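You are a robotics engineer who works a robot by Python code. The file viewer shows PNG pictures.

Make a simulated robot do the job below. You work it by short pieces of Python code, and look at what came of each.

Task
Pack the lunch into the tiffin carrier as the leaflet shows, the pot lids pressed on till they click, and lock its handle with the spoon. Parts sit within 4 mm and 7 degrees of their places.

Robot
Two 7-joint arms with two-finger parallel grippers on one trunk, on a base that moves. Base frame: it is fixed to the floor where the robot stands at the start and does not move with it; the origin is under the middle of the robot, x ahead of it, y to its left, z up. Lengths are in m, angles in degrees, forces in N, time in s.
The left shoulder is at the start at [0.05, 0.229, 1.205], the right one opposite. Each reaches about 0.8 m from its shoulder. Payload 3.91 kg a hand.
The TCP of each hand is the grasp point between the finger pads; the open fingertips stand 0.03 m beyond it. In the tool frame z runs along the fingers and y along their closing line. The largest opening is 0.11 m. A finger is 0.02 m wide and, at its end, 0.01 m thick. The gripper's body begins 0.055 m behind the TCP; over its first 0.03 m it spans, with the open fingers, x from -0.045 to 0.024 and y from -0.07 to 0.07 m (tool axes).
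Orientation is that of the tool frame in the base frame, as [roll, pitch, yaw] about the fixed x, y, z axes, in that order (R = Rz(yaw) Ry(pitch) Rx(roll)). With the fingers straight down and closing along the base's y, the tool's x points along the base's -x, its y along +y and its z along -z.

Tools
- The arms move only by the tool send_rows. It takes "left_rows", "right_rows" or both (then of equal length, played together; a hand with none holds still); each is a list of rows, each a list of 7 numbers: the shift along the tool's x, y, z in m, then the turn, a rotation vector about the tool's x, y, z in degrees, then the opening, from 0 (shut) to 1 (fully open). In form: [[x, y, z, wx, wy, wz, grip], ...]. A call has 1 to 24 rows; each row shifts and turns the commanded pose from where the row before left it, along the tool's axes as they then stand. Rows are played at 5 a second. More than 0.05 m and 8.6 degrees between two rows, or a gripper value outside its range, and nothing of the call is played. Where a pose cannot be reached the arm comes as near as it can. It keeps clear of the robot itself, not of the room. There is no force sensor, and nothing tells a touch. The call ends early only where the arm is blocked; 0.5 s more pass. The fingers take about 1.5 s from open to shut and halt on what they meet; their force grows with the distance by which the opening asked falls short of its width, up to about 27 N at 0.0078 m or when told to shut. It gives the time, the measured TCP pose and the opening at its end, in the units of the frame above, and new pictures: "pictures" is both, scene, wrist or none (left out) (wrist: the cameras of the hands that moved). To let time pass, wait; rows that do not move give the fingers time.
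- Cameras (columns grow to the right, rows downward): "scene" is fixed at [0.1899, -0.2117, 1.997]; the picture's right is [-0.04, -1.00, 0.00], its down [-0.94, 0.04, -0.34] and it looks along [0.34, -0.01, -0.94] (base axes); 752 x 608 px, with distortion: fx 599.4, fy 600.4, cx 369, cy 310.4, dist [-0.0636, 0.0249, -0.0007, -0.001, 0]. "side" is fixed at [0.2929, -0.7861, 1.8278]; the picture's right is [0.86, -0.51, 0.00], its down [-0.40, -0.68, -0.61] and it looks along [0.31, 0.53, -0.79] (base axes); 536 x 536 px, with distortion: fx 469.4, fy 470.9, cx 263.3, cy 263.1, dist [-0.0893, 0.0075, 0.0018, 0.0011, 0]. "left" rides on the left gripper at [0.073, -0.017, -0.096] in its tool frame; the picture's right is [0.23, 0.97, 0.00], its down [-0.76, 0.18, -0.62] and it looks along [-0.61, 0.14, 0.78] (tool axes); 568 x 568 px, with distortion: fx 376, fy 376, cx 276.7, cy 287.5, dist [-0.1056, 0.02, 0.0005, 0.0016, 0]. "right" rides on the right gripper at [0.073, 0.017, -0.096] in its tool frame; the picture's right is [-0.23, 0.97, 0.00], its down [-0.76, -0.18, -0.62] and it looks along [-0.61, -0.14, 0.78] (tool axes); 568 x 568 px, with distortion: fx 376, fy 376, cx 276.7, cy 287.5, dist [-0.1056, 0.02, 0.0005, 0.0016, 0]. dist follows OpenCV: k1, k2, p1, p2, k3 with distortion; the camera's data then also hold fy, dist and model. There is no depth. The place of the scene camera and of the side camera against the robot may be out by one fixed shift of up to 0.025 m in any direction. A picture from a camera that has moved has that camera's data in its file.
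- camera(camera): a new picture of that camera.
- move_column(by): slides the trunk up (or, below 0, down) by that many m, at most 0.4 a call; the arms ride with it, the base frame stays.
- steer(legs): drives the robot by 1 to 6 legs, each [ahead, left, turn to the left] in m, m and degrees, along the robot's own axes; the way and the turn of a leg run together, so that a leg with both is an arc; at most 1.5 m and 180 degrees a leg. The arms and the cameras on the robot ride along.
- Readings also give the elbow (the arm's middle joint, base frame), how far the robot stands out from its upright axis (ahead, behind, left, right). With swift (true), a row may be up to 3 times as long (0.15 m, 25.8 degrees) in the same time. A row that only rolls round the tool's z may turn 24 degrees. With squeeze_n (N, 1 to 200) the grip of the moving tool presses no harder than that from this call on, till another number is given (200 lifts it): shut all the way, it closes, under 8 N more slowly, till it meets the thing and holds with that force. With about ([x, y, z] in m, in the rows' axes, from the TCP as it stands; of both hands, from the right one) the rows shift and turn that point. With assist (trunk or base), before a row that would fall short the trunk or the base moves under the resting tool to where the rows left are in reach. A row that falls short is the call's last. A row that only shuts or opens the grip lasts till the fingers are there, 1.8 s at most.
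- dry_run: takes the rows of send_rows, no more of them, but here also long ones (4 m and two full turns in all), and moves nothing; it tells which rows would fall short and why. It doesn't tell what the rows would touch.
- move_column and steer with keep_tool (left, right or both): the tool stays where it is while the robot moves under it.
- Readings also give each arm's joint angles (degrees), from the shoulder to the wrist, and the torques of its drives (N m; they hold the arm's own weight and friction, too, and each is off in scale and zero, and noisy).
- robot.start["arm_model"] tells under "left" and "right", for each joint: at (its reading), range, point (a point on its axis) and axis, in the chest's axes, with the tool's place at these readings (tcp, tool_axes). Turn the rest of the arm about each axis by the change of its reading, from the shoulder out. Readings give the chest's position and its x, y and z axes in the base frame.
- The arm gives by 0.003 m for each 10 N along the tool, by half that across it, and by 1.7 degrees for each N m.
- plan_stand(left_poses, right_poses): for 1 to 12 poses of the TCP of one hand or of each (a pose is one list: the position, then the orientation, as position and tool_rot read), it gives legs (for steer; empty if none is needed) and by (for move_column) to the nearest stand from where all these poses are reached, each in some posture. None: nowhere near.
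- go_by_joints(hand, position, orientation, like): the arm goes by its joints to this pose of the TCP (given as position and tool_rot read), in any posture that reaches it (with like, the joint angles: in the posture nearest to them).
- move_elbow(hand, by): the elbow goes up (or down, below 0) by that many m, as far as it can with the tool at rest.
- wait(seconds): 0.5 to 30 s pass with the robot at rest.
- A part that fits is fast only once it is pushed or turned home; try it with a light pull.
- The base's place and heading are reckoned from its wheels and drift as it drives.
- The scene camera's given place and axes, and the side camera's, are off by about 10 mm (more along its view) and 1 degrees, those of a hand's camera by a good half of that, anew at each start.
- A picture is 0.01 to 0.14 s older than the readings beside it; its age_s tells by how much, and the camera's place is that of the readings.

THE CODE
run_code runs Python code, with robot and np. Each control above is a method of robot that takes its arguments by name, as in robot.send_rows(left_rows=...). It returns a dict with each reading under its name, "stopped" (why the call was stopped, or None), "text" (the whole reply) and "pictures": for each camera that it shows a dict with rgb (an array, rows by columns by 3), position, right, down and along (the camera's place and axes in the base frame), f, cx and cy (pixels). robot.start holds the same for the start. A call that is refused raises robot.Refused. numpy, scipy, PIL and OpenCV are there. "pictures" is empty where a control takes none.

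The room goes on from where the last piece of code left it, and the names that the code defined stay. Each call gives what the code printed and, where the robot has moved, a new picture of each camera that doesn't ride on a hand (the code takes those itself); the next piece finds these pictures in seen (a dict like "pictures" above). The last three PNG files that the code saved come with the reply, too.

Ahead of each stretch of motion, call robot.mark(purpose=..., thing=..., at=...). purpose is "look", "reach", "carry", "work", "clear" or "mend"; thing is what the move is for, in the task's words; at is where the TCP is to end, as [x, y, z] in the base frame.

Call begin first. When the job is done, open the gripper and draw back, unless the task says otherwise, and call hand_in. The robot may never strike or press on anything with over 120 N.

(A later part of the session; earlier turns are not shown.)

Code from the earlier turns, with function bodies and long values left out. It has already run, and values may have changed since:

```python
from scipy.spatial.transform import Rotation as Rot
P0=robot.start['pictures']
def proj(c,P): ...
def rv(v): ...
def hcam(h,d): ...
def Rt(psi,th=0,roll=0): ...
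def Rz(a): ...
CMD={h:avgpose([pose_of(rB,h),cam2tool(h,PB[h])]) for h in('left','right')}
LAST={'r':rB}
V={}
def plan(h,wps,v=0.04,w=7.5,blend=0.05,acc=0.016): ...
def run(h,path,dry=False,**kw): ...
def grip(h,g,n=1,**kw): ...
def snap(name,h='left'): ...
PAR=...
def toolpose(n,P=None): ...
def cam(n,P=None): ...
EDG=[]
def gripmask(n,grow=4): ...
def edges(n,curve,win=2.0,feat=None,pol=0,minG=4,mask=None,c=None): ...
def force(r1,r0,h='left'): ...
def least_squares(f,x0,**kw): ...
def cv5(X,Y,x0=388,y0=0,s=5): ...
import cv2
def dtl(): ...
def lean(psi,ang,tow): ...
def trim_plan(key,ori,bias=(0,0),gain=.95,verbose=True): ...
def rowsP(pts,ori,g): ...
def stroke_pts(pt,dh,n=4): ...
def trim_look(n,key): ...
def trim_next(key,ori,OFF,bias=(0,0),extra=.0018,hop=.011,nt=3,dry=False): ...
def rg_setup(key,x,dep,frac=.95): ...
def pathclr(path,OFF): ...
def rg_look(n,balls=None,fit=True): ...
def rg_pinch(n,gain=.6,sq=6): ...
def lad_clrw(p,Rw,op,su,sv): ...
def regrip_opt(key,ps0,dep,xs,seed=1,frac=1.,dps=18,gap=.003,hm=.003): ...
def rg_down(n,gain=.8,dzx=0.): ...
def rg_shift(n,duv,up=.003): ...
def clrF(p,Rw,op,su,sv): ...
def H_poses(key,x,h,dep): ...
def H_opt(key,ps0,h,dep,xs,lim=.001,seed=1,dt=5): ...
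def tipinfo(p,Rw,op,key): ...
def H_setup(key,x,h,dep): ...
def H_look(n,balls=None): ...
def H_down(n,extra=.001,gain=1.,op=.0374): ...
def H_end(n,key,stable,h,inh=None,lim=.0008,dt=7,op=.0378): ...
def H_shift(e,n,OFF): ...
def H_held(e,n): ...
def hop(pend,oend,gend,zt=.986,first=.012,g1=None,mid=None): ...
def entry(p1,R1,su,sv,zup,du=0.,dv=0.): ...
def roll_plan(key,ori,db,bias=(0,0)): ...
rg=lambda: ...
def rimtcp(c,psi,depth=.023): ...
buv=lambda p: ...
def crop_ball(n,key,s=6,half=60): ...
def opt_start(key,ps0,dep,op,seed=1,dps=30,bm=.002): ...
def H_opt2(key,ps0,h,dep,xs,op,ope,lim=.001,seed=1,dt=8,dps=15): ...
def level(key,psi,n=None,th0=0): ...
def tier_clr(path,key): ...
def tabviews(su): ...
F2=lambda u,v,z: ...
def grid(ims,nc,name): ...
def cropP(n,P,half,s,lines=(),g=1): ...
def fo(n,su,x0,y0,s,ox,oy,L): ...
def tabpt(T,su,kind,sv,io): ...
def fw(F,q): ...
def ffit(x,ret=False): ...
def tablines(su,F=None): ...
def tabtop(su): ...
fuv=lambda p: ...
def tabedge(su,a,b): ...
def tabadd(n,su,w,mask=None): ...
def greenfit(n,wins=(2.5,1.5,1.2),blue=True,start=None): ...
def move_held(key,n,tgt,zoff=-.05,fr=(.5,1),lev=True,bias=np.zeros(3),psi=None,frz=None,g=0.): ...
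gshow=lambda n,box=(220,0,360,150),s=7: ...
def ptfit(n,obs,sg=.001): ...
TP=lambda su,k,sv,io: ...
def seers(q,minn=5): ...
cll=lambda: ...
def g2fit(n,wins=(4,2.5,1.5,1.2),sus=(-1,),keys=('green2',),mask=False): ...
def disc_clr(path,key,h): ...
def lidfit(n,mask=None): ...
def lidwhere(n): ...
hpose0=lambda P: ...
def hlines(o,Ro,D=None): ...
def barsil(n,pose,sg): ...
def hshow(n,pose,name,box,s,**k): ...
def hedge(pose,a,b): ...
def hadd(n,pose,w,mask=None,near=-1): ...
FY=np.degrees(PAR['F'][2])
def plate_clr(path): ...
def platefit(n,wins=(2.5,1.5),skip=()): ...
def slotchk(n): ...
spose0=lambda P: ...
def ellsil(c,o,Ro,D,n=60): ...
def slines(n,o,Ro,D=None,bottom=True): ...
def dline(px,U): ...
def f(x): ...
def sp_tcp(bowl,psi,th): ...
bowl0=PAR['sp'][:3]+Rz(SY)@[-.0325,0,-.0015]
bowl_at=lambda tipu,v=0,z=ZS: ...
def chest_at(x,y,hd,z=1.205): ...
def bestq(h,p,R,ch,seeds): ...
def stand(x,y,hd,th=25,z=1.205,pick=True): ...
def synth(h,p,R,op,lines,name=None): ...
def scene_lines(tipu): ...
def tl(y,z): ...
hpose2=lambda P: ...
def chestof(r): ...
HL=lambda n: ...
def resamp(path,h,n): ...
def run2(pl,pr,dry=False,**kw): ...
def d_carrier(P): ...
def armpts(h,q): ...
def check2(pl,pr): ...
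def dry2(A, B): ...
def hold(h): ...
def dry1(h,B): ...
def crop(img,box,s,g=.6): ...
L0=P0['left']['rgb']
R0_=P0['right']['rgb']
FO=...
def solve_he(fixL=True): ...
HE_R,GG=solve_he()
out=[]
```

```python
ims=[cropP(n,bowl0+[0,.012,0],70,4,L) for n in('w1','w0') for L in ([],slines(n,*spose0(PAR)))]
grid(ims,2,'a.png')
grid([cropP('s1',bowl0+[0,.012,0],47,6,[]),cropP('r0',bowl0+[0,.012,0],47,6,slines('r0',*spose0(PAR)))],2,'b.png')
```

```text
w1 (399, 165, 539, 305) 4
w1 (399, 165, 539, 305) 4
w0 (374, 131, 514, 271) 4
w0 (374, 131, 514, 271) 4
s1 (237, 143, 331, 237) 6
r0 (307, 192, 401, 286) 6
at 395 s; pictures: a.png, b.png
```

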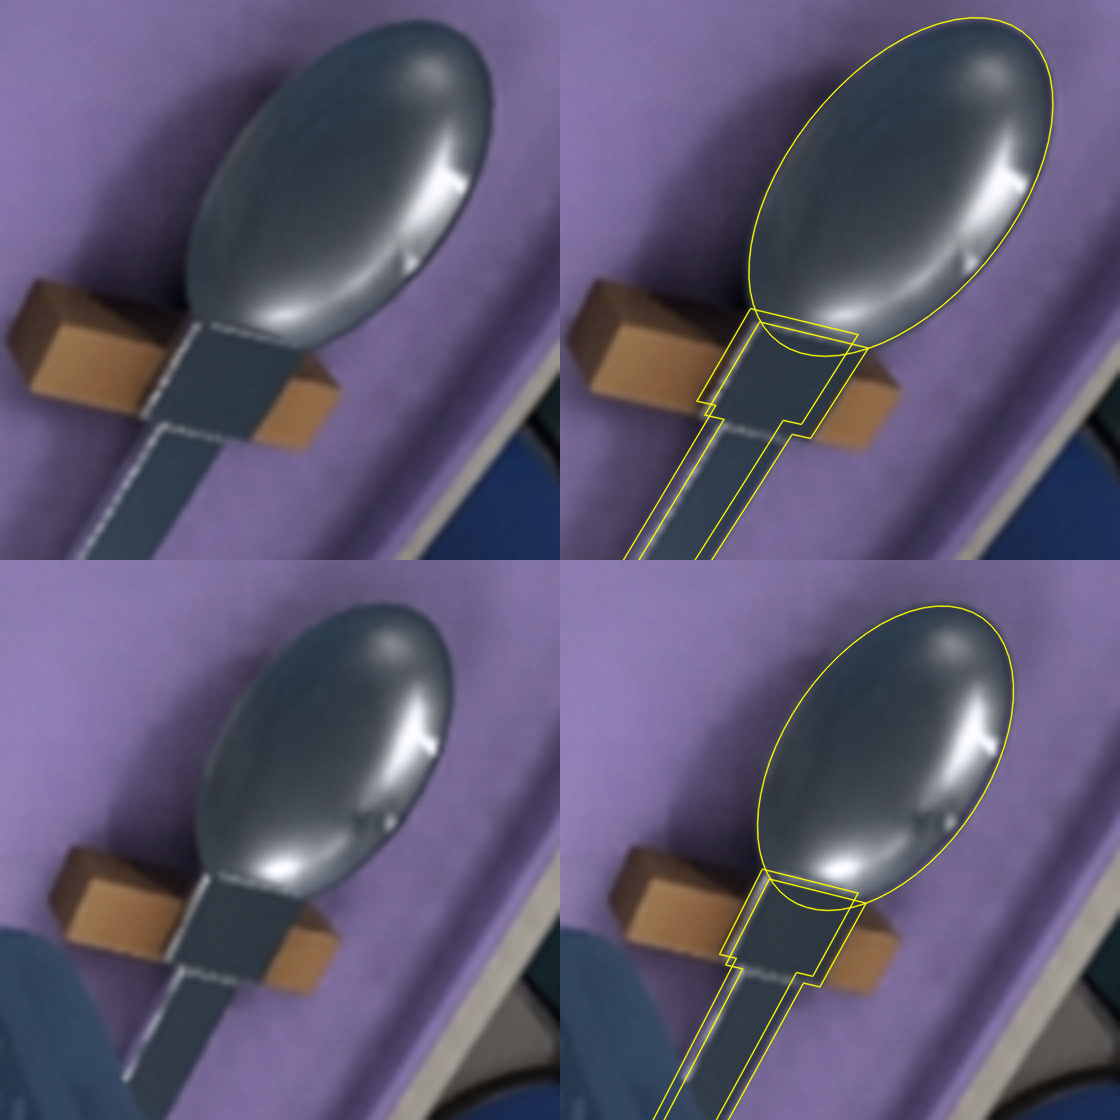

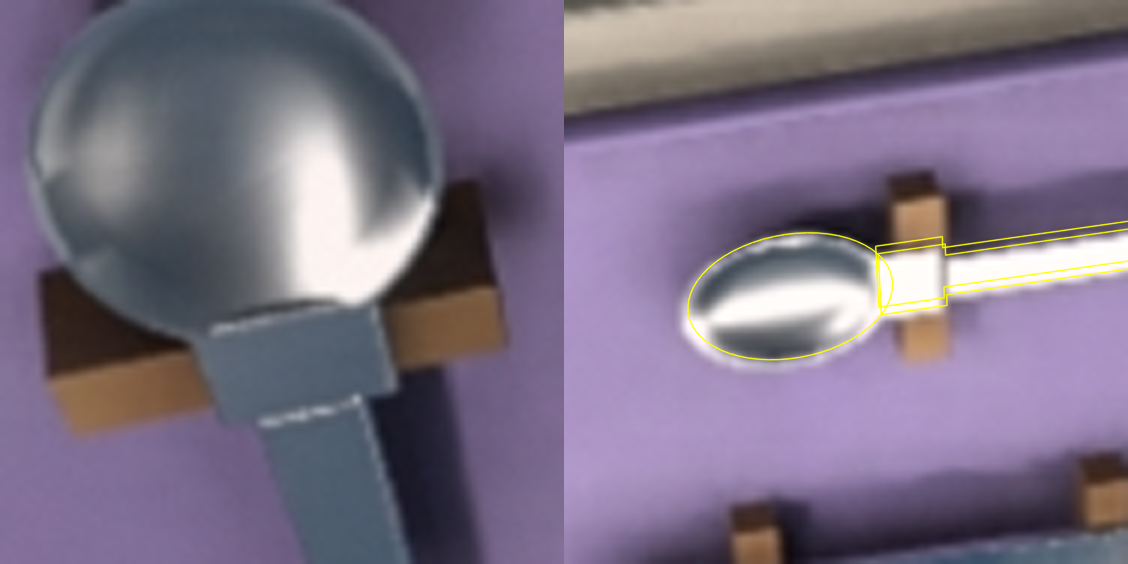

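```python
from scipy.spatial import cKDTree
def polyd(U,px):
    a=U[:-1];b=U[1:];d=b-a;t=np.clip(((px[:,None]-a)*d).sum(2)/(d*d).sum(1),0,1);e=px[:,None]-(a+t[...,None]*d);k=np.argmin((e*e).sum(2),1);i=np.arange(len(px))
    ee=e[i,k];dd=d[k];return (ee[:,0]*dd[:,1]-ee[:,1]*dd[:,0])/np.linalg.norm(dd,axis=1)
purple=lambda im:(im[...,0]+im[...,2])/2-im[...,1]
def spose(P,n):
    if n in('w0','w1'): return spose0(P)
    if n=='r0': return P['spA'][:3],Rz(np.degrees(P['spA'][3]))
    return P['spN'][:3],Rz(np.degrees(P['spN'][3]))
PAR['spN']=PAR['sp']+[.001,-.001,0,0];PAR['spA']=PAR['sp'].copy();sd_old=PAR['sd'].copy();sp_old=PAR['sp'].copy()
# hand-picked points along the bowl's outline in s1 (crop box 199,129, scale 6)
s1b=np.array([cv5(x,y,199,129,6) for x,y in[(455,58),(380,72),(315,112),(272,170),(256,235),(268,305),(305,365),(360,405),(530,72),(595,112),(645,170),(671,235),(665,290),(630,350)]])
def bowl_px(n,o,Ro,D,win=3,guide=None):
    c=cam(n);E=ellsil(c,o,Ro,D,80);loc=(E-o)@Ro;E=E[loc[:,0]<-.0185];return edges(n,E,win,minG=4)
BP={}
for n in('w0','w1','r0'): BP[n]=bowl_px(n,*spose(PAR,n),PAR['sd'],2.5)
BP['s1']=s1b
# corner points: (x,y,z code) in spoon frame
def cpt(D,k):
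    return {'shT+':[0,D[2],0],'shT-':[0,-D[2],0],'bkT+':[-D[3],D[2],0],'bkT-':[-D[3],-D[2],0],'in+':[0,D[1],0],'in-':[0,-D[1],0],'shB+':[0,D[2],-D[4]],'shB-':[0,-D[2],-D[4]],'bkB+':[-D[3],D[2],-D[4]],'bkB-':[-D[3],-D[2],-D[4]]}[k]
for n in('w0','w1','s1'):
    o,Ro=spose(PAR,n);print(n,{k:proj(cam(n),(np.array(cpt(PAR['sd'],k))@Ro.T+o)[None])[0].round(1) for k in('shT+','shT-','bkT+','bkT-')})
grid([cropP('w1',sp_old[:3]+[0,-.004,0],28,10,[]),cropP('s1',sp_old[:3]+[0,-.004,0],28,10,[]),cropP('w1',sp_old[:3]+[0,.15,0],28,10,slines('w1',*spose0(PAR))),cropP('s1',sp_old[:3]+[0.005,.15,0],28,10,[])],2,'a.png')
```

```text
w0 {'shT+': array([438.5, 237.2]), 'shT-': array([414.9, 231.7]), 'bkT+': array([450. , 216.3]), 'bkT-': array([425.8, 210.3])}
w1 {'shT+': array([461.1, 274.1]), 'shT-': array([434.7, 268.3]), 'bkT+': array([475.6, 251.5]), 'bkT-': array([448.4, 245. ])}
s1 {'shT+': array([301.9, 211.4]), 'shT-': array([274.7, 217. ]), 'bkT+': array([298.2, 196.9]), 'bkT-': array([269.2, 203.1])}
w1 (424, 237, 480, 293) 10
s1 (261, 183, 317, 239) 10
w1 (324, 405, 380, 461) 10
s1 (290, 273, 346, 329) 10
at 395 s; pictures: a.png
```

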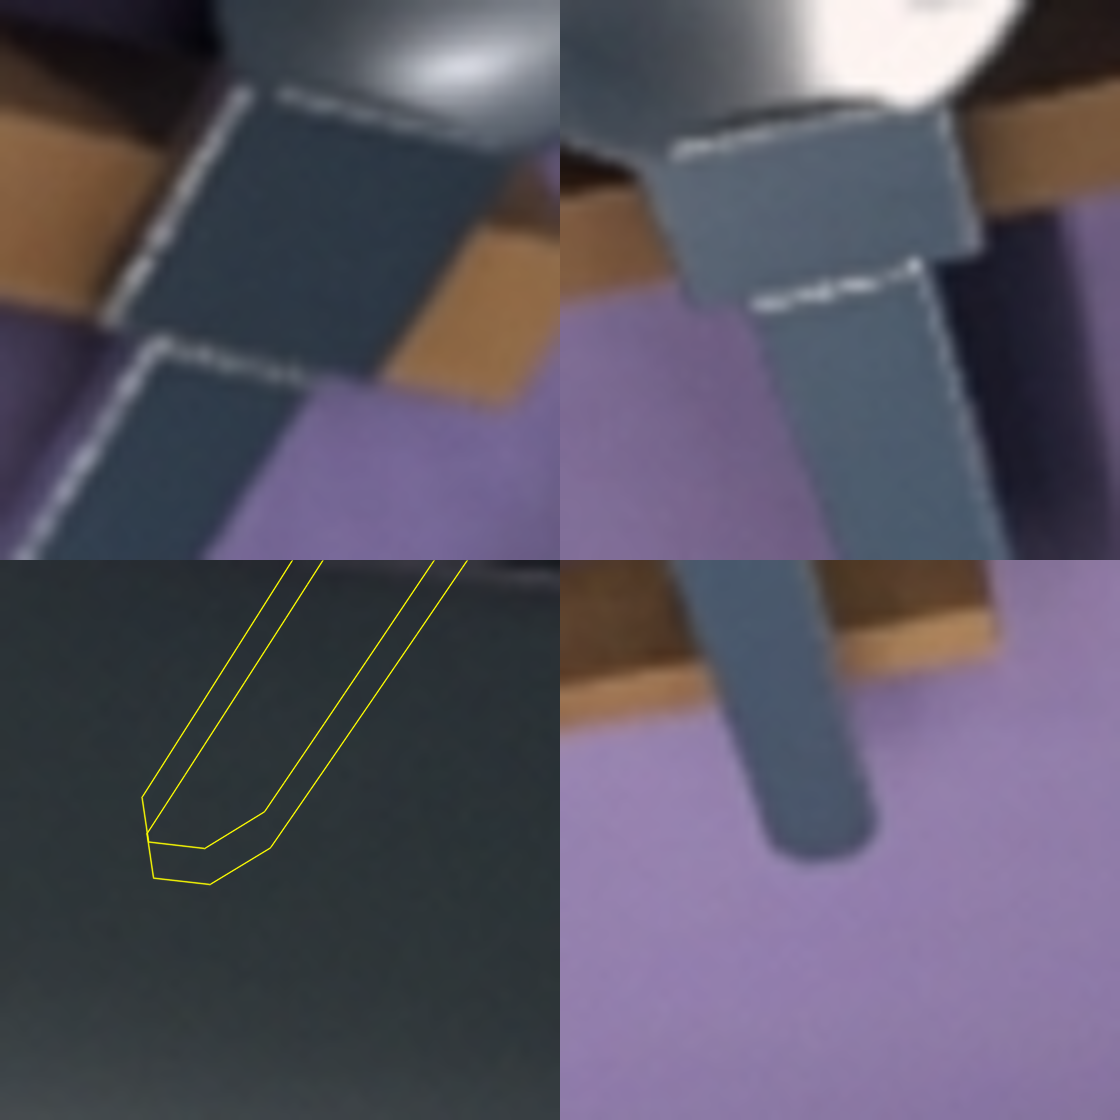

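```python
def spfit(views,keys=('spN',),shape=False,pri=None,verbose=True):
    x0=np.r_[PAR['spN'],PAR['sd']] if shape else PAR['spN'].copy()
    def f(x):
        P=dict(PAR);P['spN']=x[:4];D=x[4:] if shape else PAR['sd'];r=[]
        for n in views:
            o,Ro=spose(P,n);c=cam(n)
            if n in BP: r.append(polyd(proj(c,ellsil(c,o,Ro,D,120)),BP[n])/.5/max(1,np.sqrt(len(BP[n])/15)))
            for k,px in SPP.get(n,[]):
                q=[D[0],0,0] if k=='tip' else cpt(D,k);r.append((proj(c,(np.array(q)@Ro.T+o)[None])[0]-px)/.7)
        r.append([(x[2]-sp_old[2])/.001])
        if shape: r.append((D-sd_old)/np.r_[.001,.0002,.0003,.0005,.0003,.001,.001,.001,.001,.001,.002,.002])
        return np.concatenate(r)
    s=least_squares(f,x0,x_scale=.002,loss='soft_l1');sd=np.sqrt(np.diag(np.linalg.pinv(s.jac.T@s.jac)));PAR['spN']=s.x[:4].copy()
    if shape: PAR['sd']=s.x[4:].copy();print('sd',(PAR['sd']*1000).round(2),(sd[4:]*1000).round(2))
    print('spN-old',((s.x[:3]-sp_old[:3])*1000).round(2),(sd[:3]*1000).round(2),'yaw',np.degrees(s.x[3]).round(2),'rms',np.sqrt(np.mean(s.fun**2)).round(2))
SPP={'s1':[('shT+',cv5(422,250,261,183,10)),('shT-',cv5(132,312,261,183,10)),('bkT+',cv5(387,105,261,183,10)),('tip',cv5(262,302,290,273,10))]}
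spfit(['s1']);spfit(['s1','w0','w1'],shape=True)
grid([cropP('s1',PAR['sp'][:3]+[0,.01,0],95,6,slines('s1',*spose(PAR,'s1')))],1,'a.png')
F_old=PAR['F'].copy();Ft=F_old+np.r_[PAR['spN'][:2]-sp_old[:2],0]
grid([cropP('x1',TP(-1,'top',0,0),40,7,tablines(-1,Ft)),cropP('x1',TP(1,'top',0,0),40,7,tablines(1,Ft)),cropP('x0',PAR['sp'][:3],40,7,slines('x0',*spose(PAR,'x0'))),cropP('xr0',TP(-1,'top',0,0),40,7,tablines(-1,Ft))],2,'b.png')
```

```text
spN-old [ 0.31 -5.63  0.98] [0.16 0.55 0.49] yaw 87.37 rms 0.74
sd [155.62   4.84   7.74  13.66   3.     5.82   2.24  32.12  21.8   15.07   0.98   0.08] [0.92 0.2  0.21 0.41 0.3  1.   1.   0.21 0.24 0.09 2.48 0.11]
spN-old [ 0.26 -6.03  1.19] [0.16 0.65 0.56] yaw 87.37 rms 0.74
s1 (199, 129, 389, 319) 6
x1 (482, 0, 562, 80) 7
x1 (305, 214, 385, 294) 7
x0 (279, 335, 359, 415) 7
xr0 (387, 306, 467, 386) 7
at 395 s; pictures: a.png, b.png
```

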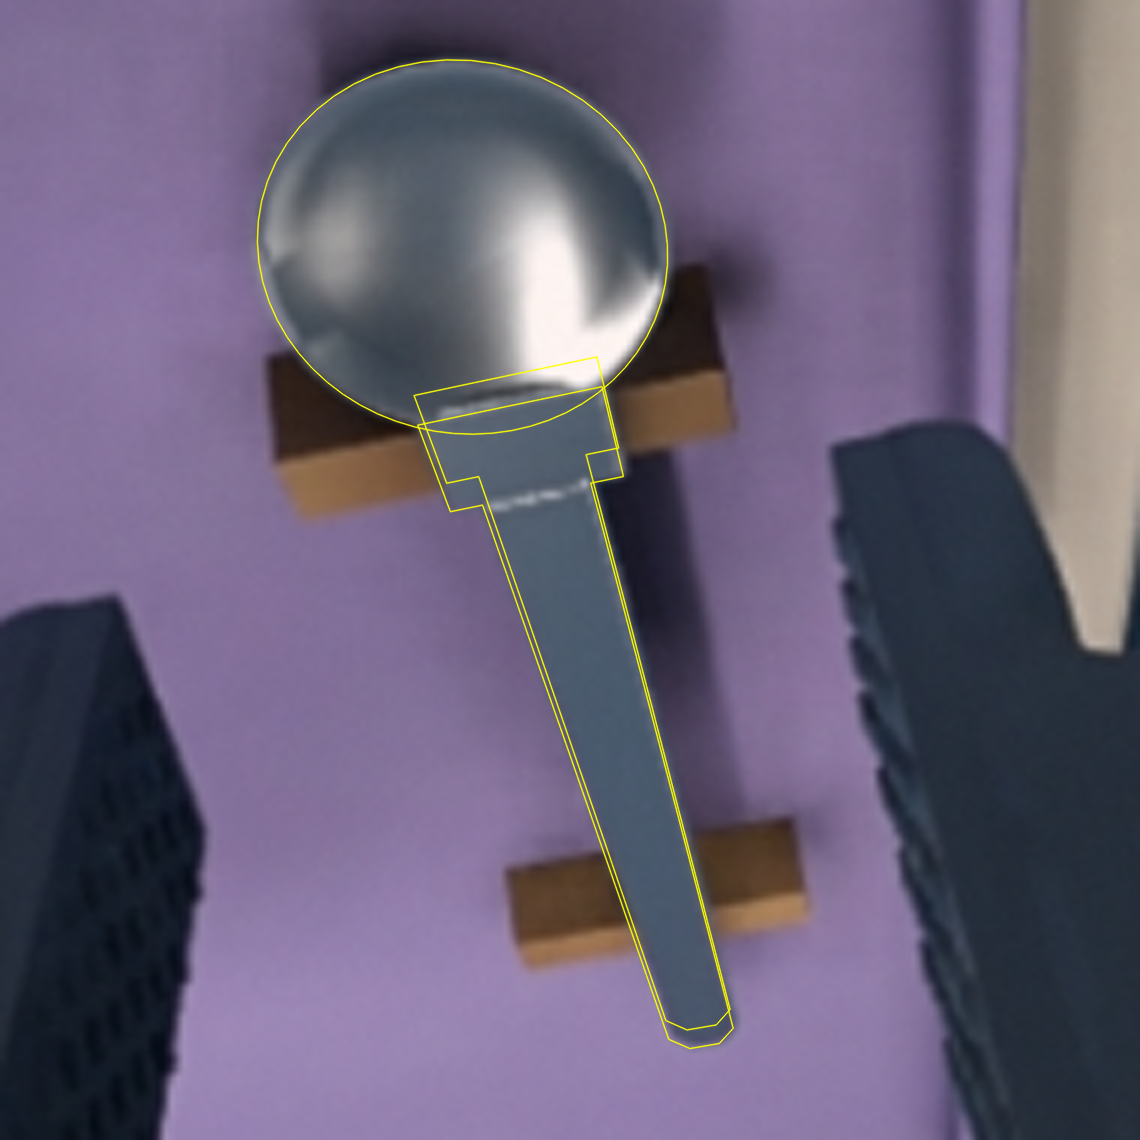

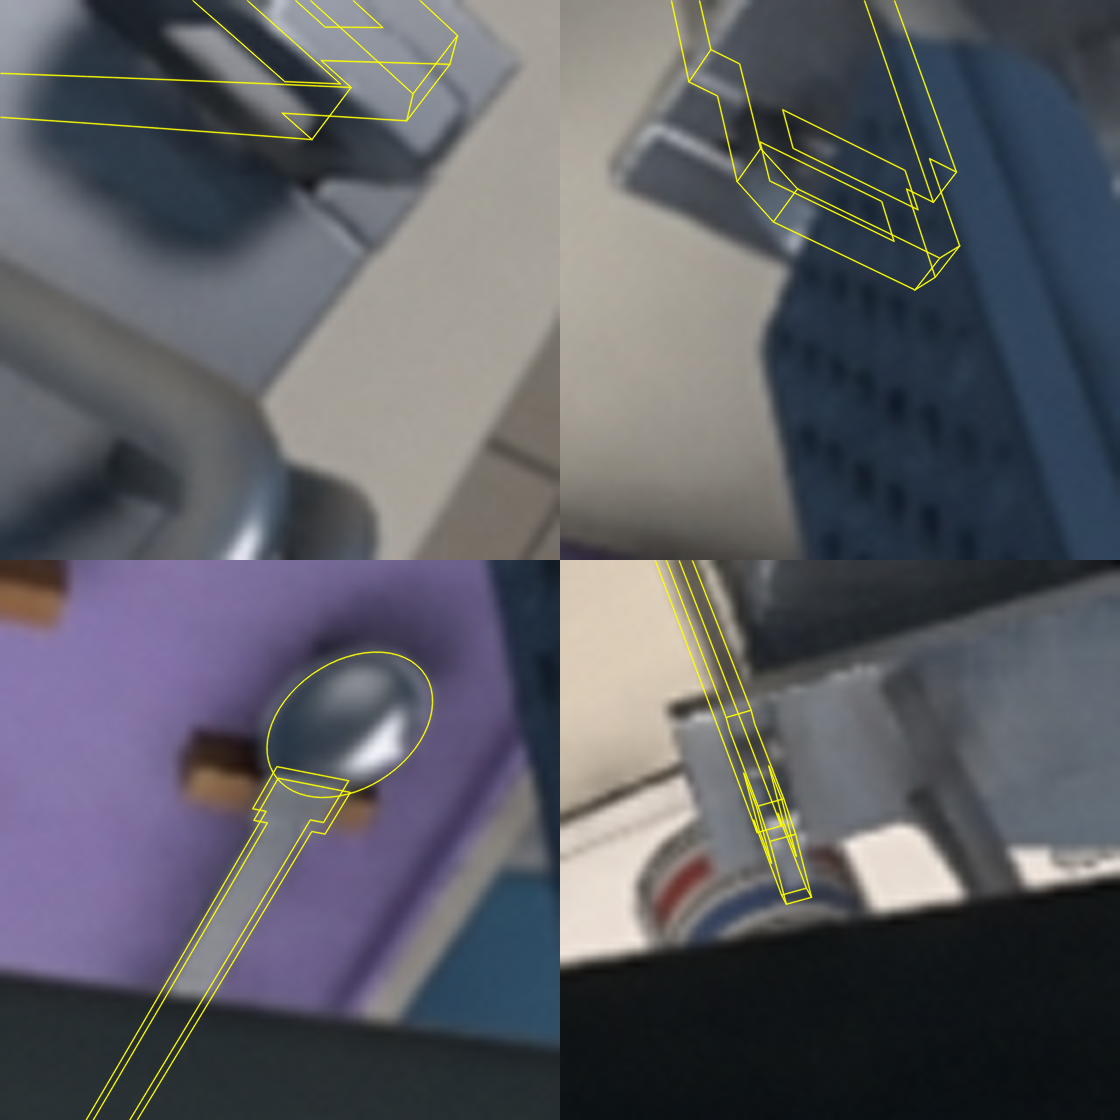

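```python
def bowlN(): o,Ro=spose(PAR,'s1');return o+Ro@[-PAR['sd'][7],0,-.0005]
def offr(n): return V[n]['cmd'][0]-toolpose(n)[0]
PS=np.degrees(PAR['spN'][3])-180
pg=sp_tcp(bowlN(),PS,30)+offr('s1');print(pg,PS,offr('s1'))
robot.mark(purpose='reach',thing='spoon',at=[float(x) for x in pg])
r=run('right',plan('right',[dict(p=pg+[0,-.003,.014],psi=PS)],v=.015,acc=.008))
snap('sp2','right');PAR['v_sp2']=np.zeros(6)
grid([cropP('sp2',PAR['spN'][:3]+[0,-.005,0],110,5,slines('sp2',*spose(PAR,'sp2')))],1,'a.png')
```

```text
[ 0.48343459 -0.1694014   0.90210489] -92.63159251562496 [ 0.00019622 -0.00097474  0.00030451]
t=396.0 read-cmd [ 0.07  1.1   0.6  -0.3   0.02  0.24] open 0.0436 q [85.0, -9.6, -107.9, 87.8, -86.0, 43.8, 163.3] chestz 1.2041 ["right joints allow a turn about the tool's z of: [10.0, -330.0]"]
sp2 cam-cmd [-0.47  0.53 -0.5  -0.35 -0.06 -0.01]
sp2 (180, 135, 400, 355) 5
at 396 s; pictures: scene, side, a.png
```

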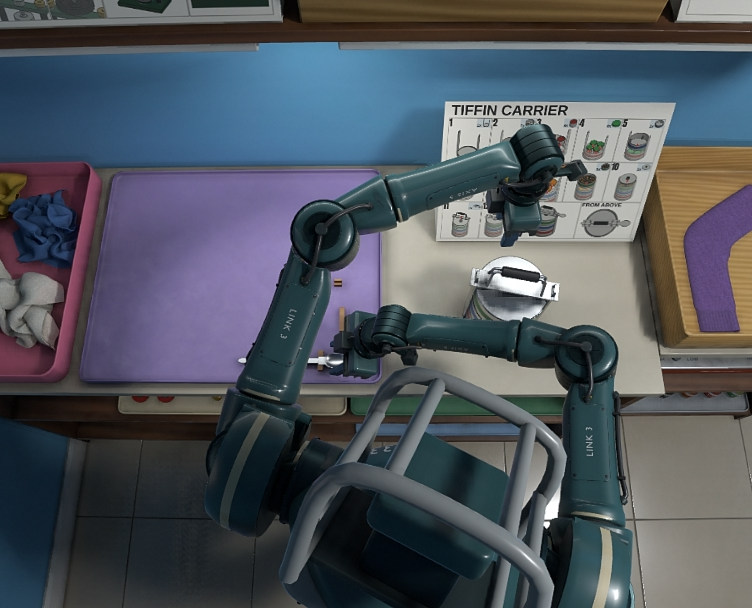

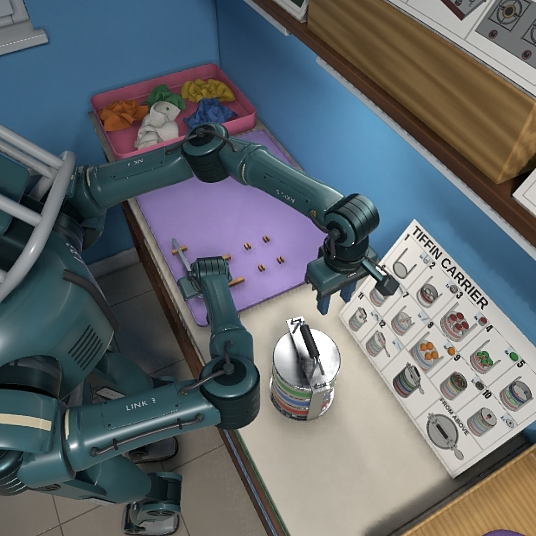

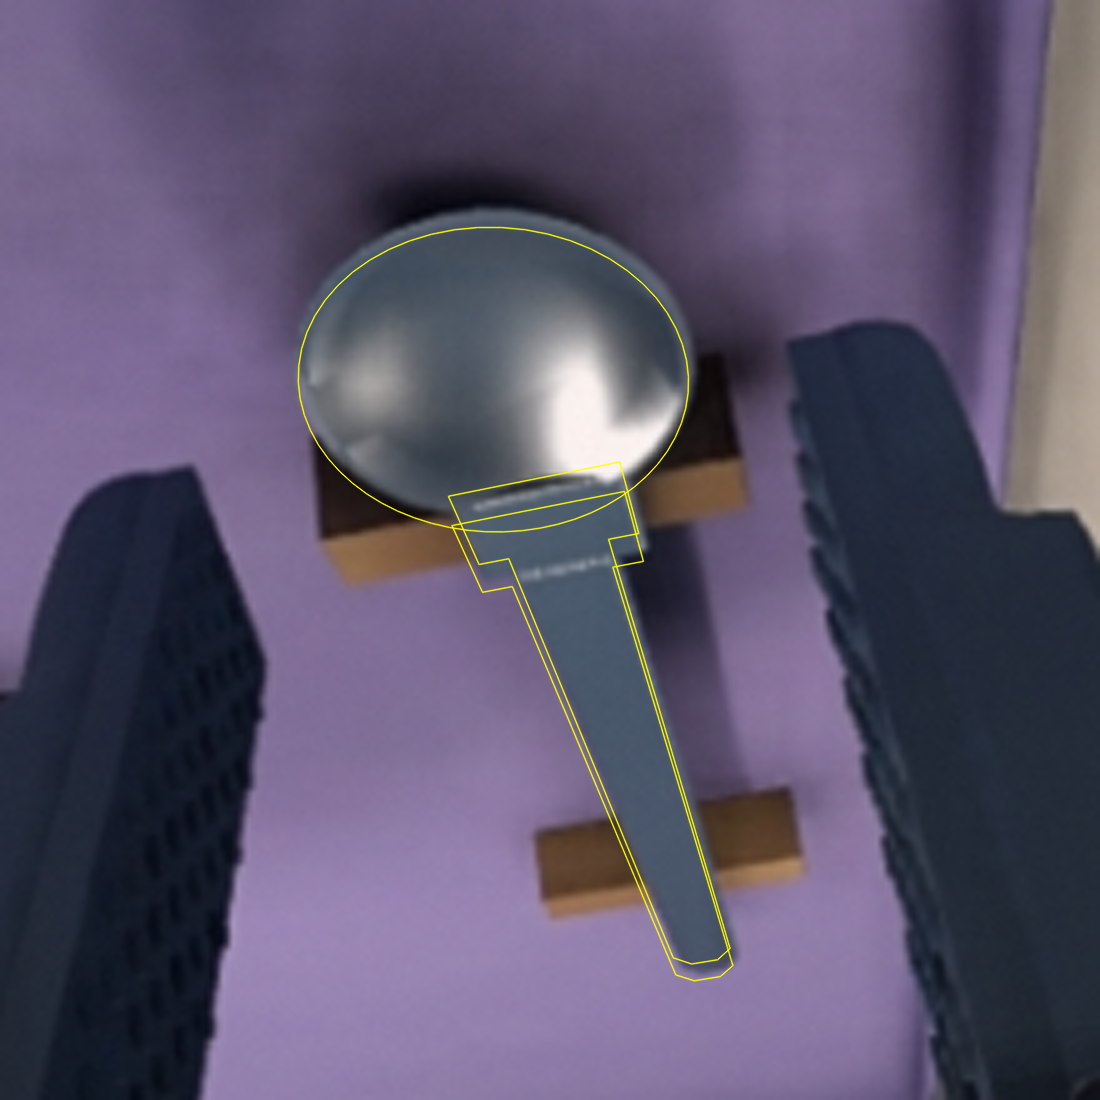

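```python
def hull_sil(c,Q):
    U=proj(c,Q);k=cv2.convexHull(U.astype(np.float32),returnPoints=False).ravel();k=np.r_[k,k[:1]];return Q[k]
def shank_pts(D,x0=0):
    h=[[x0,D[1]],[D[0]-D[5],D[1]],[D[0],D[6]]];return np.array([[x,s*y,z] for x,y in h for s in(1,-1) for z in(0,-D[4])])
def dens(L,st=.004): return np.vstack([np.linspace(a,b,max(2,int(np.linalg.norm(a-b)/st)+2))[:-1] for a,b in zip(L[:-1],L[1:])]+[L[-1:]])
SE={}
def sp_edges(n,o,Ro,win=2.5,xr=(.006,1),bowl=True,mask=None,minG=4):
    c=cam(n);D=PAR['sd'];E={}
    if bowl:
        B=ellsil(c,o,Ro,D,90);B=np.roll(B[:-1],-int(np.argmax(((B[:-1]-o)@Ro)[:,0])),0);B=B[((B-o)@Ro)[:,0]<-.019];E['b']=edges(n,B,win,minG=minG,mask=mask)
    H=dens(hull_sil(c,shank_pts(D)@Ro.T+o));x=((H-o)@Ro)[:,0];ok=(x>xr[0])&(x<xr[1]);px=[]
    for g in np.split(np.arange(len(H)),np.where(np.diff(ok.astype(int))!=0)[0]+1):
        if ok[g[0]] and len(g)>2: px.append(edges(n,H[g],win,minG=minG,mask=mask))
    E['s']=np.vstack(px);SE[n]=E
def sp_res(n,o,Ro,D=None):
    D=PAR['sd'] if D is None else D;c=cam(n);E=SE[n];r=[]
    if 'b' in E and len(E['b']): r.append(polyd(proj(c,ellsil(c,o,Ro,D,120)),E['b'])/.4/max(1,np.sqrt(len(E['b'])/20)))
    if 's' in E and len(E['s']): r.append(polyd(proj(c,dens(hull_sil(c,shank_pts(D)@Ro.T+o),.01)),E['s'])/.4/max(1,np.sqrt(len(E['s'])/20)))
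    for k,px in SPP.get(n,[]):
        q=[D[0],0,0] if k=='tip' else cpt(D,k);r.append((proj(c,(np.array(q)@Ro.T+o)[None])[0]-px)/.5)
    return np.concatenate(r)
def sp_fit1(n,o,Ro,sg=(.004,.004,.004,.01,.01,.02),wins=(4,2.5,1.5),**kw):
    o0,R0=o.copy(),Ro.copy();x=np.zeros(6);bc=np.array([-PAR['sd'][7],0,0])
    def ps(x):
        R=R0@rv(x[3:]);return o0+R0@(bc+x[:3])-R@bc,R
    for w in wins:
        sp_edges(n,*ps(x),win=w,**kw)
        s=least_squares(lambda x:np.r_[sp_res(n,*ps(x)),x/np.array(sg)],x,x_scale=.002,loss='soft_l1');x=s.x
    sd=np.sqrt(np.diag(np.linalg.pinv(s.jac.T@s.jac)));print(n,'d',(x[:3]*1000).round(2),np.degrees(x[3:]).round(2),'+-',(sd[:3]*1000).round(2),np.degrees(sd[3:]).round(2),'n',{k:len(v) for k,v in SE[n].items()},'rms',np.sqrt(np.mean(s.fun**2)).round(2));return ps(x)
def sp_show(n,o,Ro,P,half,s,extra=()):
    im=cropP(n,P,half,s,slines(n,o,Ro)+list(extra));c=cam(n);u=proj(c,np.asarray(P)[None])[0].round().astype(int);x0=int(np.clip(u[0]-half,0,568-2*half));y0=int(np.clip(u[1]-half,0,568-2*half))
    for v in SE.get(n,{}).values():
        for q in v: cv2.circle(im,tuple(int(round(t)) for t in (q-[x0,y0]+.5)*s-.5),2,(255,0,0),-1)
    return im
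def inhand(n,o,Ro):
    p,R=toolpose(n);return R.T@(o-p),R.T@Ro
o,Ro=spose(PAR,'sp2');oa,Ra=sp_fit1('s1',o,Ro,sg=(.004,.004,.004,.005,.004,.02));o2,R2=sp_fit1('sp2',o-[0,0,.0012],Ro,sg=(.004,.004,.004,.005,.004,.02))
for oo,RR in((oa,Ra),(o2,R2)): print(oo+RR@[-PAR['sd'][7],0,0],np.degrees(np.arctan2(RR[1,0],RR[0,0])))
grid([sp_show('sp2',o2,R2,o2+[0,-.005,0],110,5)],1,'a.png')
```

```text
s1 d [ 1.26  0.15 -1.09] [-0.14 -0.14  0.05] +- [0.58 0.08 0.52] [0.3  0.13 0.05] n {'b': 55, 's': 81} rms 0.63
sp2 d [-2.36  0.51  1.5 ] [-0.14  0.3   0.17] +- [0.41 0.07 0.31] [0.27 0.11 0.04] n {'b': 59, 's': 81} rms 0.34
[ 0.48362847 -0.15665058  0.87899364] 87.42337450153133
[ 0.48310015 -0.16025165  0.88038605] 87.54183607071842
sp2 (180, 133, 400, 353) 5
at 396 s; pictures: a.png
```

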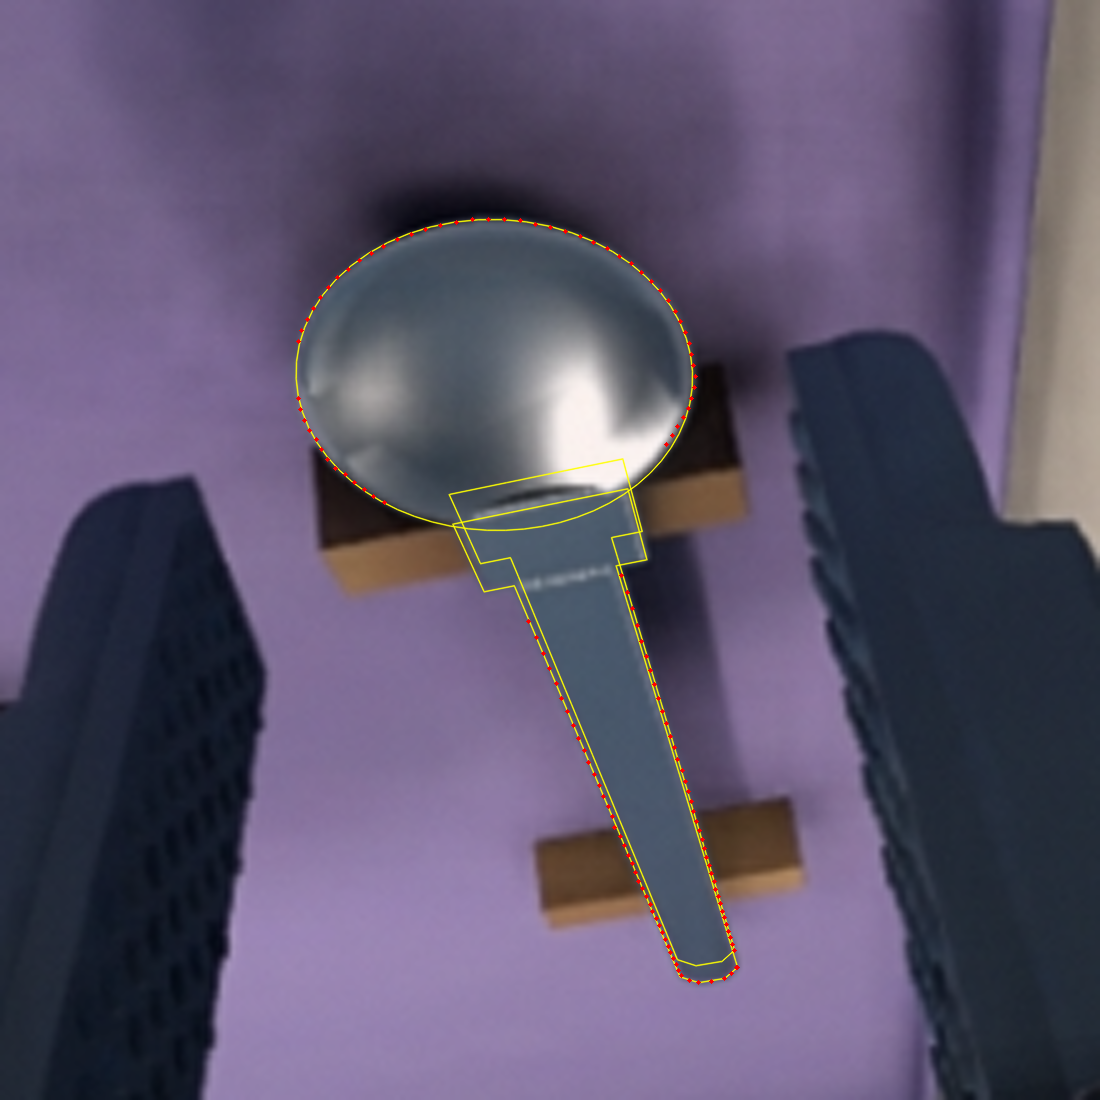

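```python
PS=-92.5;BW=np.array([.4832,-.158,.8785]);pg=sp_tcp(BW,PS,30)+offr('sp2');print(pg-CMD['right'][0])
rA=LAST['r']
r=run('right',plan('right',[dict(p=pg,psi=PS)],v=.007,acc=.005));print('force',force(r,rA,'right'))
snap('sp3','right');PAR['v_sp3']=np.zeros(6)
o3,R3=sp_fit1('sp3',BW+[0,0,.0005]+R2@[PAR['sd'][7],0,0],R2,sg=(.002,.004,.002,.005,.004,.02))
ih=inhand('sp3',o3,R3);print('bowl in hand',(ih[0]+ih[1]@[-PAR['sd'][7],0,0])*1000)
grid([sp_show('sp3',o3,R3,o3+[0,-.005,0],110,5)],1,'a.png')
```

```text
[-0.00055947  0.00335031 -0.01541927]
t=397.0 read-cmd [ 0.22  2.15  0.21 -0.3   0.02  0.  ] open 0.0436 q [83.3, -10.5, -109.3, 86.3, -87.0, 42.7, 163.0] chestz 1.2042 ["right joints allow a turn about the tool's z of: [10.0, -330.0]"]
force [-0.2 -0.6  0.2]
sp3 cam-cmd [-0.25  2.23 -1.93 -0.23 -0.09  0.  ]
sp3 d [-0.83 -0.04  0.61] [-0.1  -0.09  0.08] +- [0.39 0.07 0.24] [0.24 0.09 0.04] n {'b': 60, 's': 80} rms 0.39
bowl in hand [ 2.58579181  0.06420949 22.14947593]
sp3 (182, 161, 402, 381) 5
at 397 s; pictures: scene, side, a.png
```

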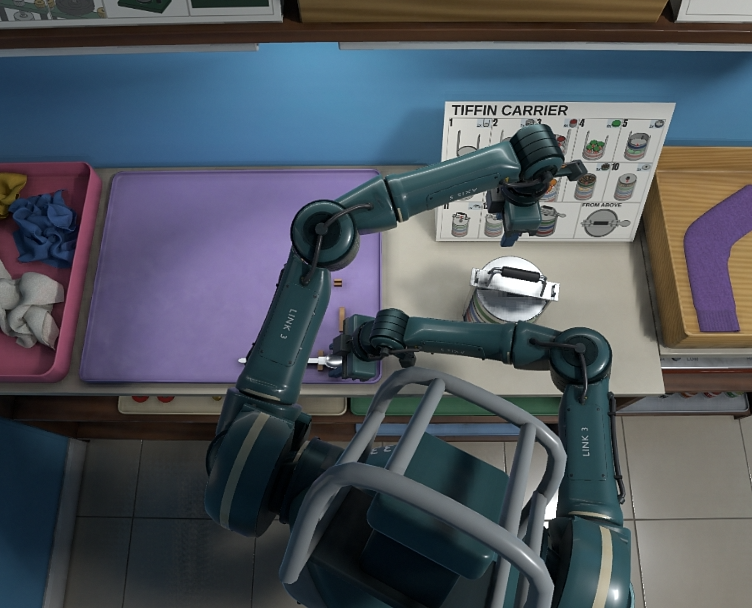

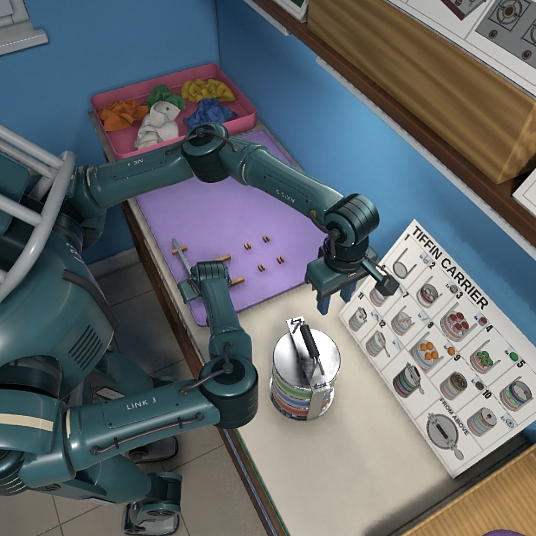

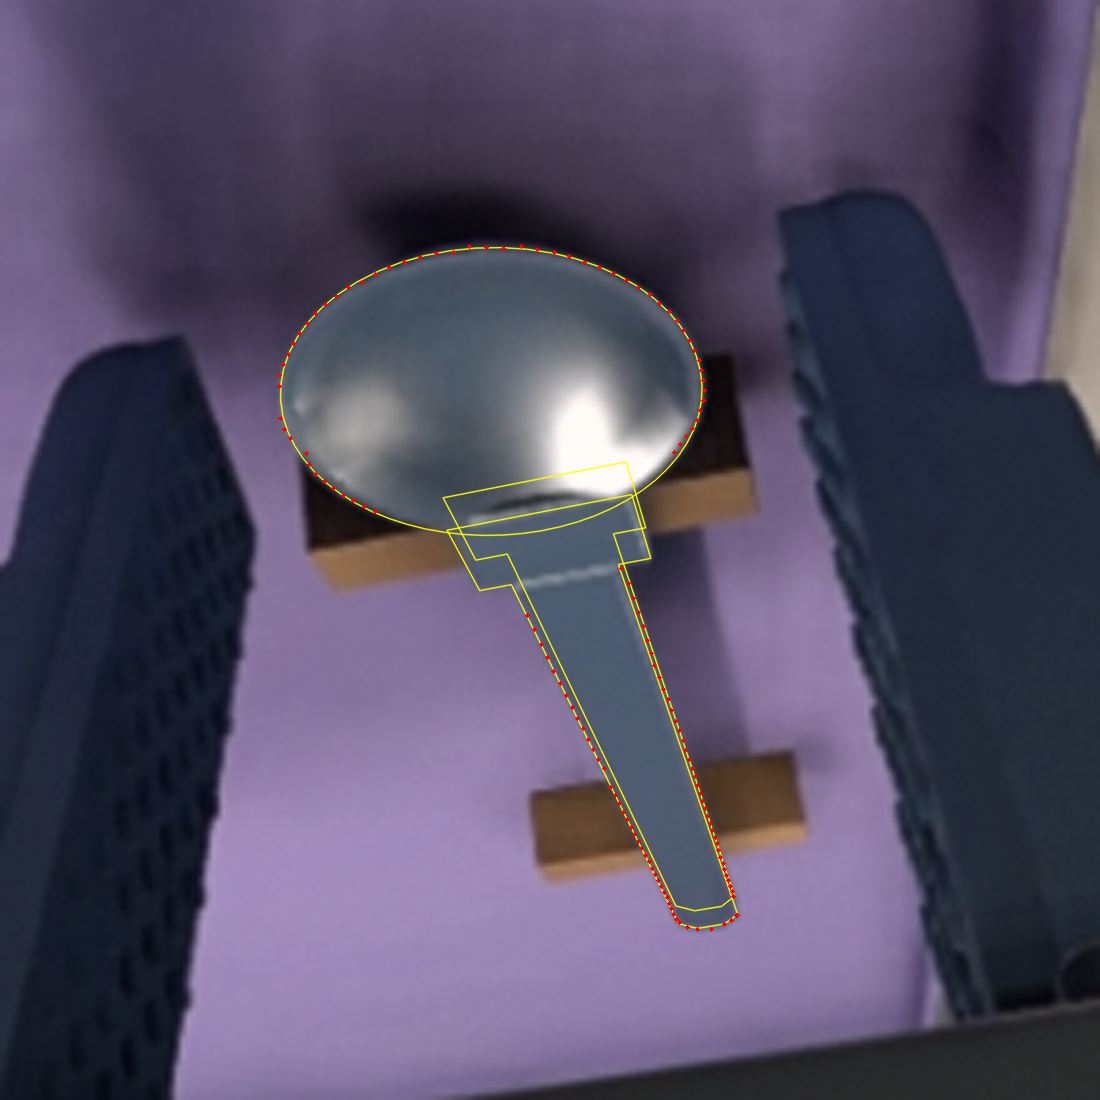

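```python
r=grip('right',.015)
snap('sp4','right');PAR['v_sp4']=np.zeros(6)
def fromhand(n,ih): p,R=toolpose(n);return p+R@ih[0],R@ih[1]
def ihrep(ih):
    D=PAR['sd'];M=Rt(0,30)@ih[1];print('bowl',((ih[0]+ih[1]@[-D[7],0,0])*1000).round(2),'tip',((ih[0]+ih[1]@[D[0],0,0])*1000).round(2),'ypr@30',Rot.from_matrix(Rz(180)@M).as_euler('ZYX',degrees=True).round(2))
ihrep(ih)
o4,R4=sp_fit1('sp4',*fromhand('sp4',ih),sg=(.001,.002,.002,.02,.02,.02));ih4=inhand('sp4',o4,R4);ihrep(ih4)
grid([sp_show('sp4',o4,R4,o4+[0,-.005,0],110,5)],1,'a.png')
```

```text
t=397.8 read-cmd [ 0.12  2.15  0.31 -0.3   0.02  0.  ] open 0.0294 q [83.3, -10.5, -109.3, 86.3, -87.0, 42.7, 163.0] chestz 1.2041 ["right joints allow a turn about the tool's z of: [10.0, -330.0]"]
sp4 cam-cmd [-0.26  2.34 -1.83 -0.23 -0.09  0.  ]
bowl [ 2.59  0.06 22.15] tip [-159.94    0.46  116.11] ypr@30 [ 0.12  0.03 -0.2 ]
sp4 d [ 1.25  0.03 -0.77] [-0.68 -0.17 -0.1 ] +- [0.87 0.15 0.55] [0.53 0.14 0.07] n {'b': 26, 's': 80} rms 0.36
bowl [ 1.89  0.09 23.44] tip [-160.91    0.17  116.93] ypr@30 [ 0.03 -0.13 -0.88]
sp4 (182, 161, 402, 381) 5
at 398 s; pictures: scene, side, a.png
```

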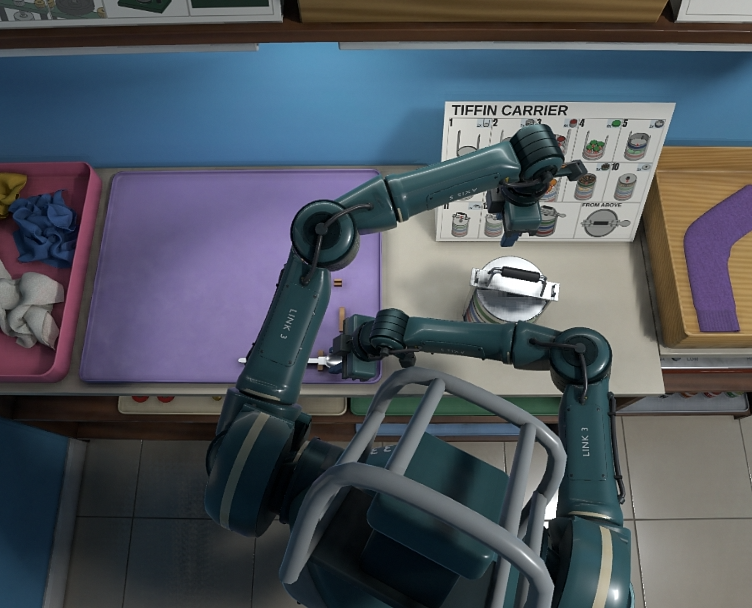

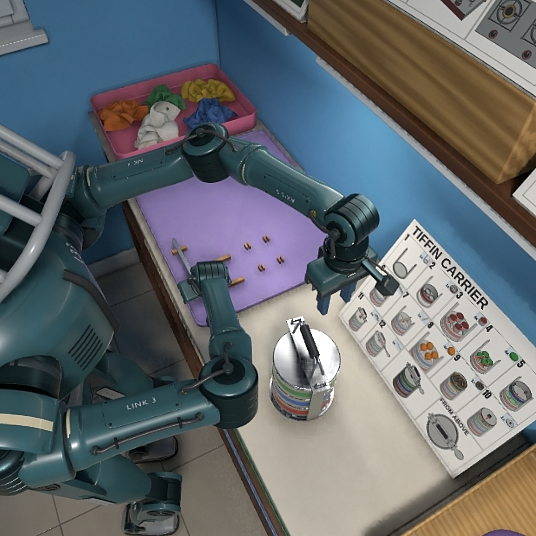

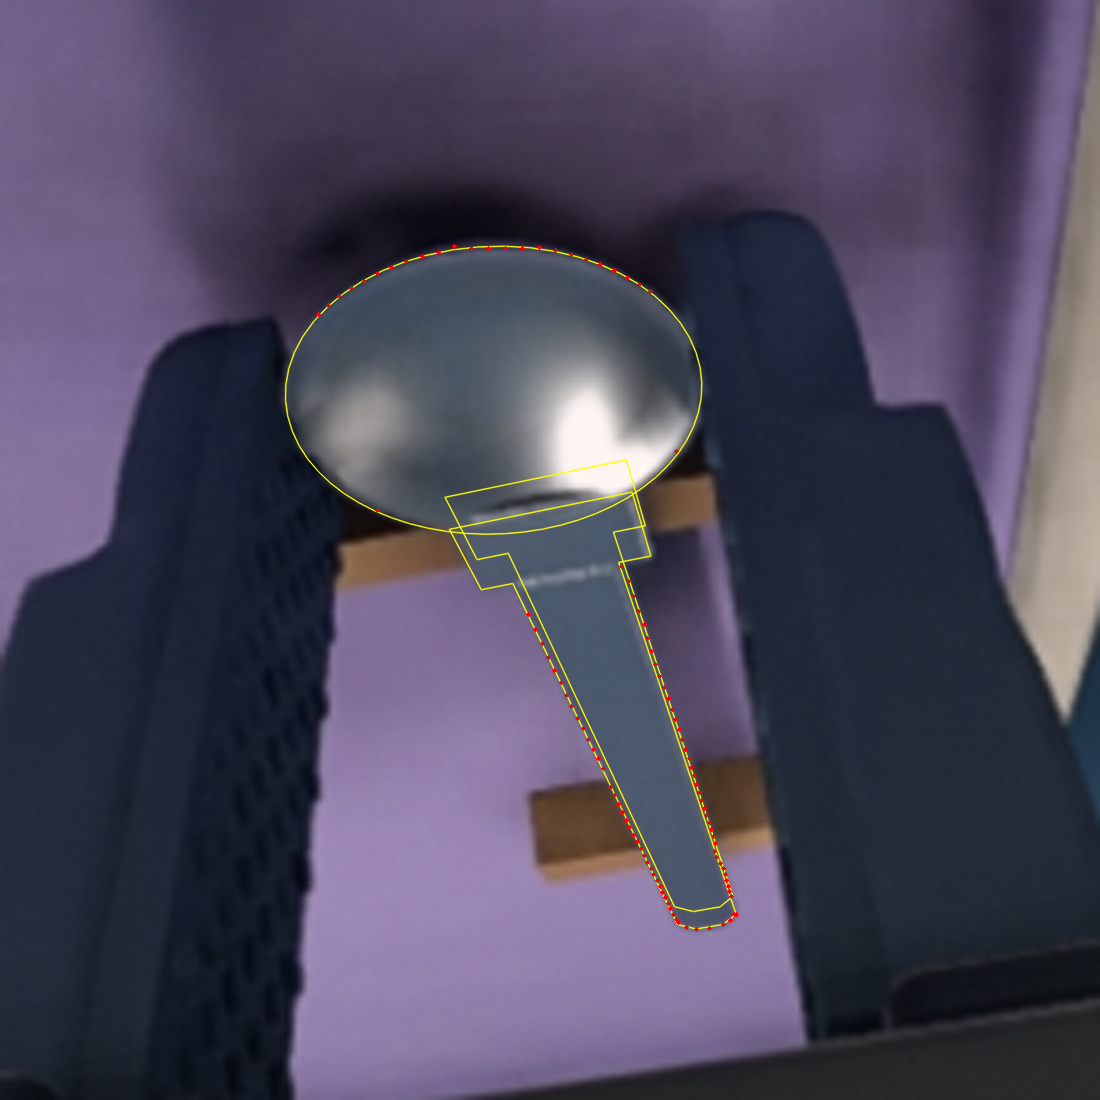

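```python
robot.mark(purpose='carry',thing='spoon',at=[float(x) for x in sp_tcp(bowl_at(-.085),FY-180,30)])
r=run('right',plan('right',[dict(d=[0,-.002,.015])],v=.007,acc=.005))
snap('sp5','right');PAR['v_sp5']=np.zeros(6)
ihm=((ih[0]+ih4[0])/2,ih[1])
grid([cropP('sp5',fromhand('sp5',ihm)[0]+[0,-.005,0],110,5,slines('sp5',*fromhand('sp5',ihm)))],1,'a.png')
```

```text
t=398.9 read-cmd [-0.28  0.85  0.51 -0.3   0.02 -0.1 ] open 0.0294 q [85.0, -9.7, -108.0, 88.0, -86.2, 43.8, 163.7] chestz 1.2041 ["right joints allow a turn about the tool's z of: [10.0, -330.0]"]
sp5 cam-cmd [ 0.62  0.97 -0.33 -0.37  0.   -0.13]
sp5 (182, 161, 402, 381) 5
at 399 s; pictures: scene, side, a.png
```

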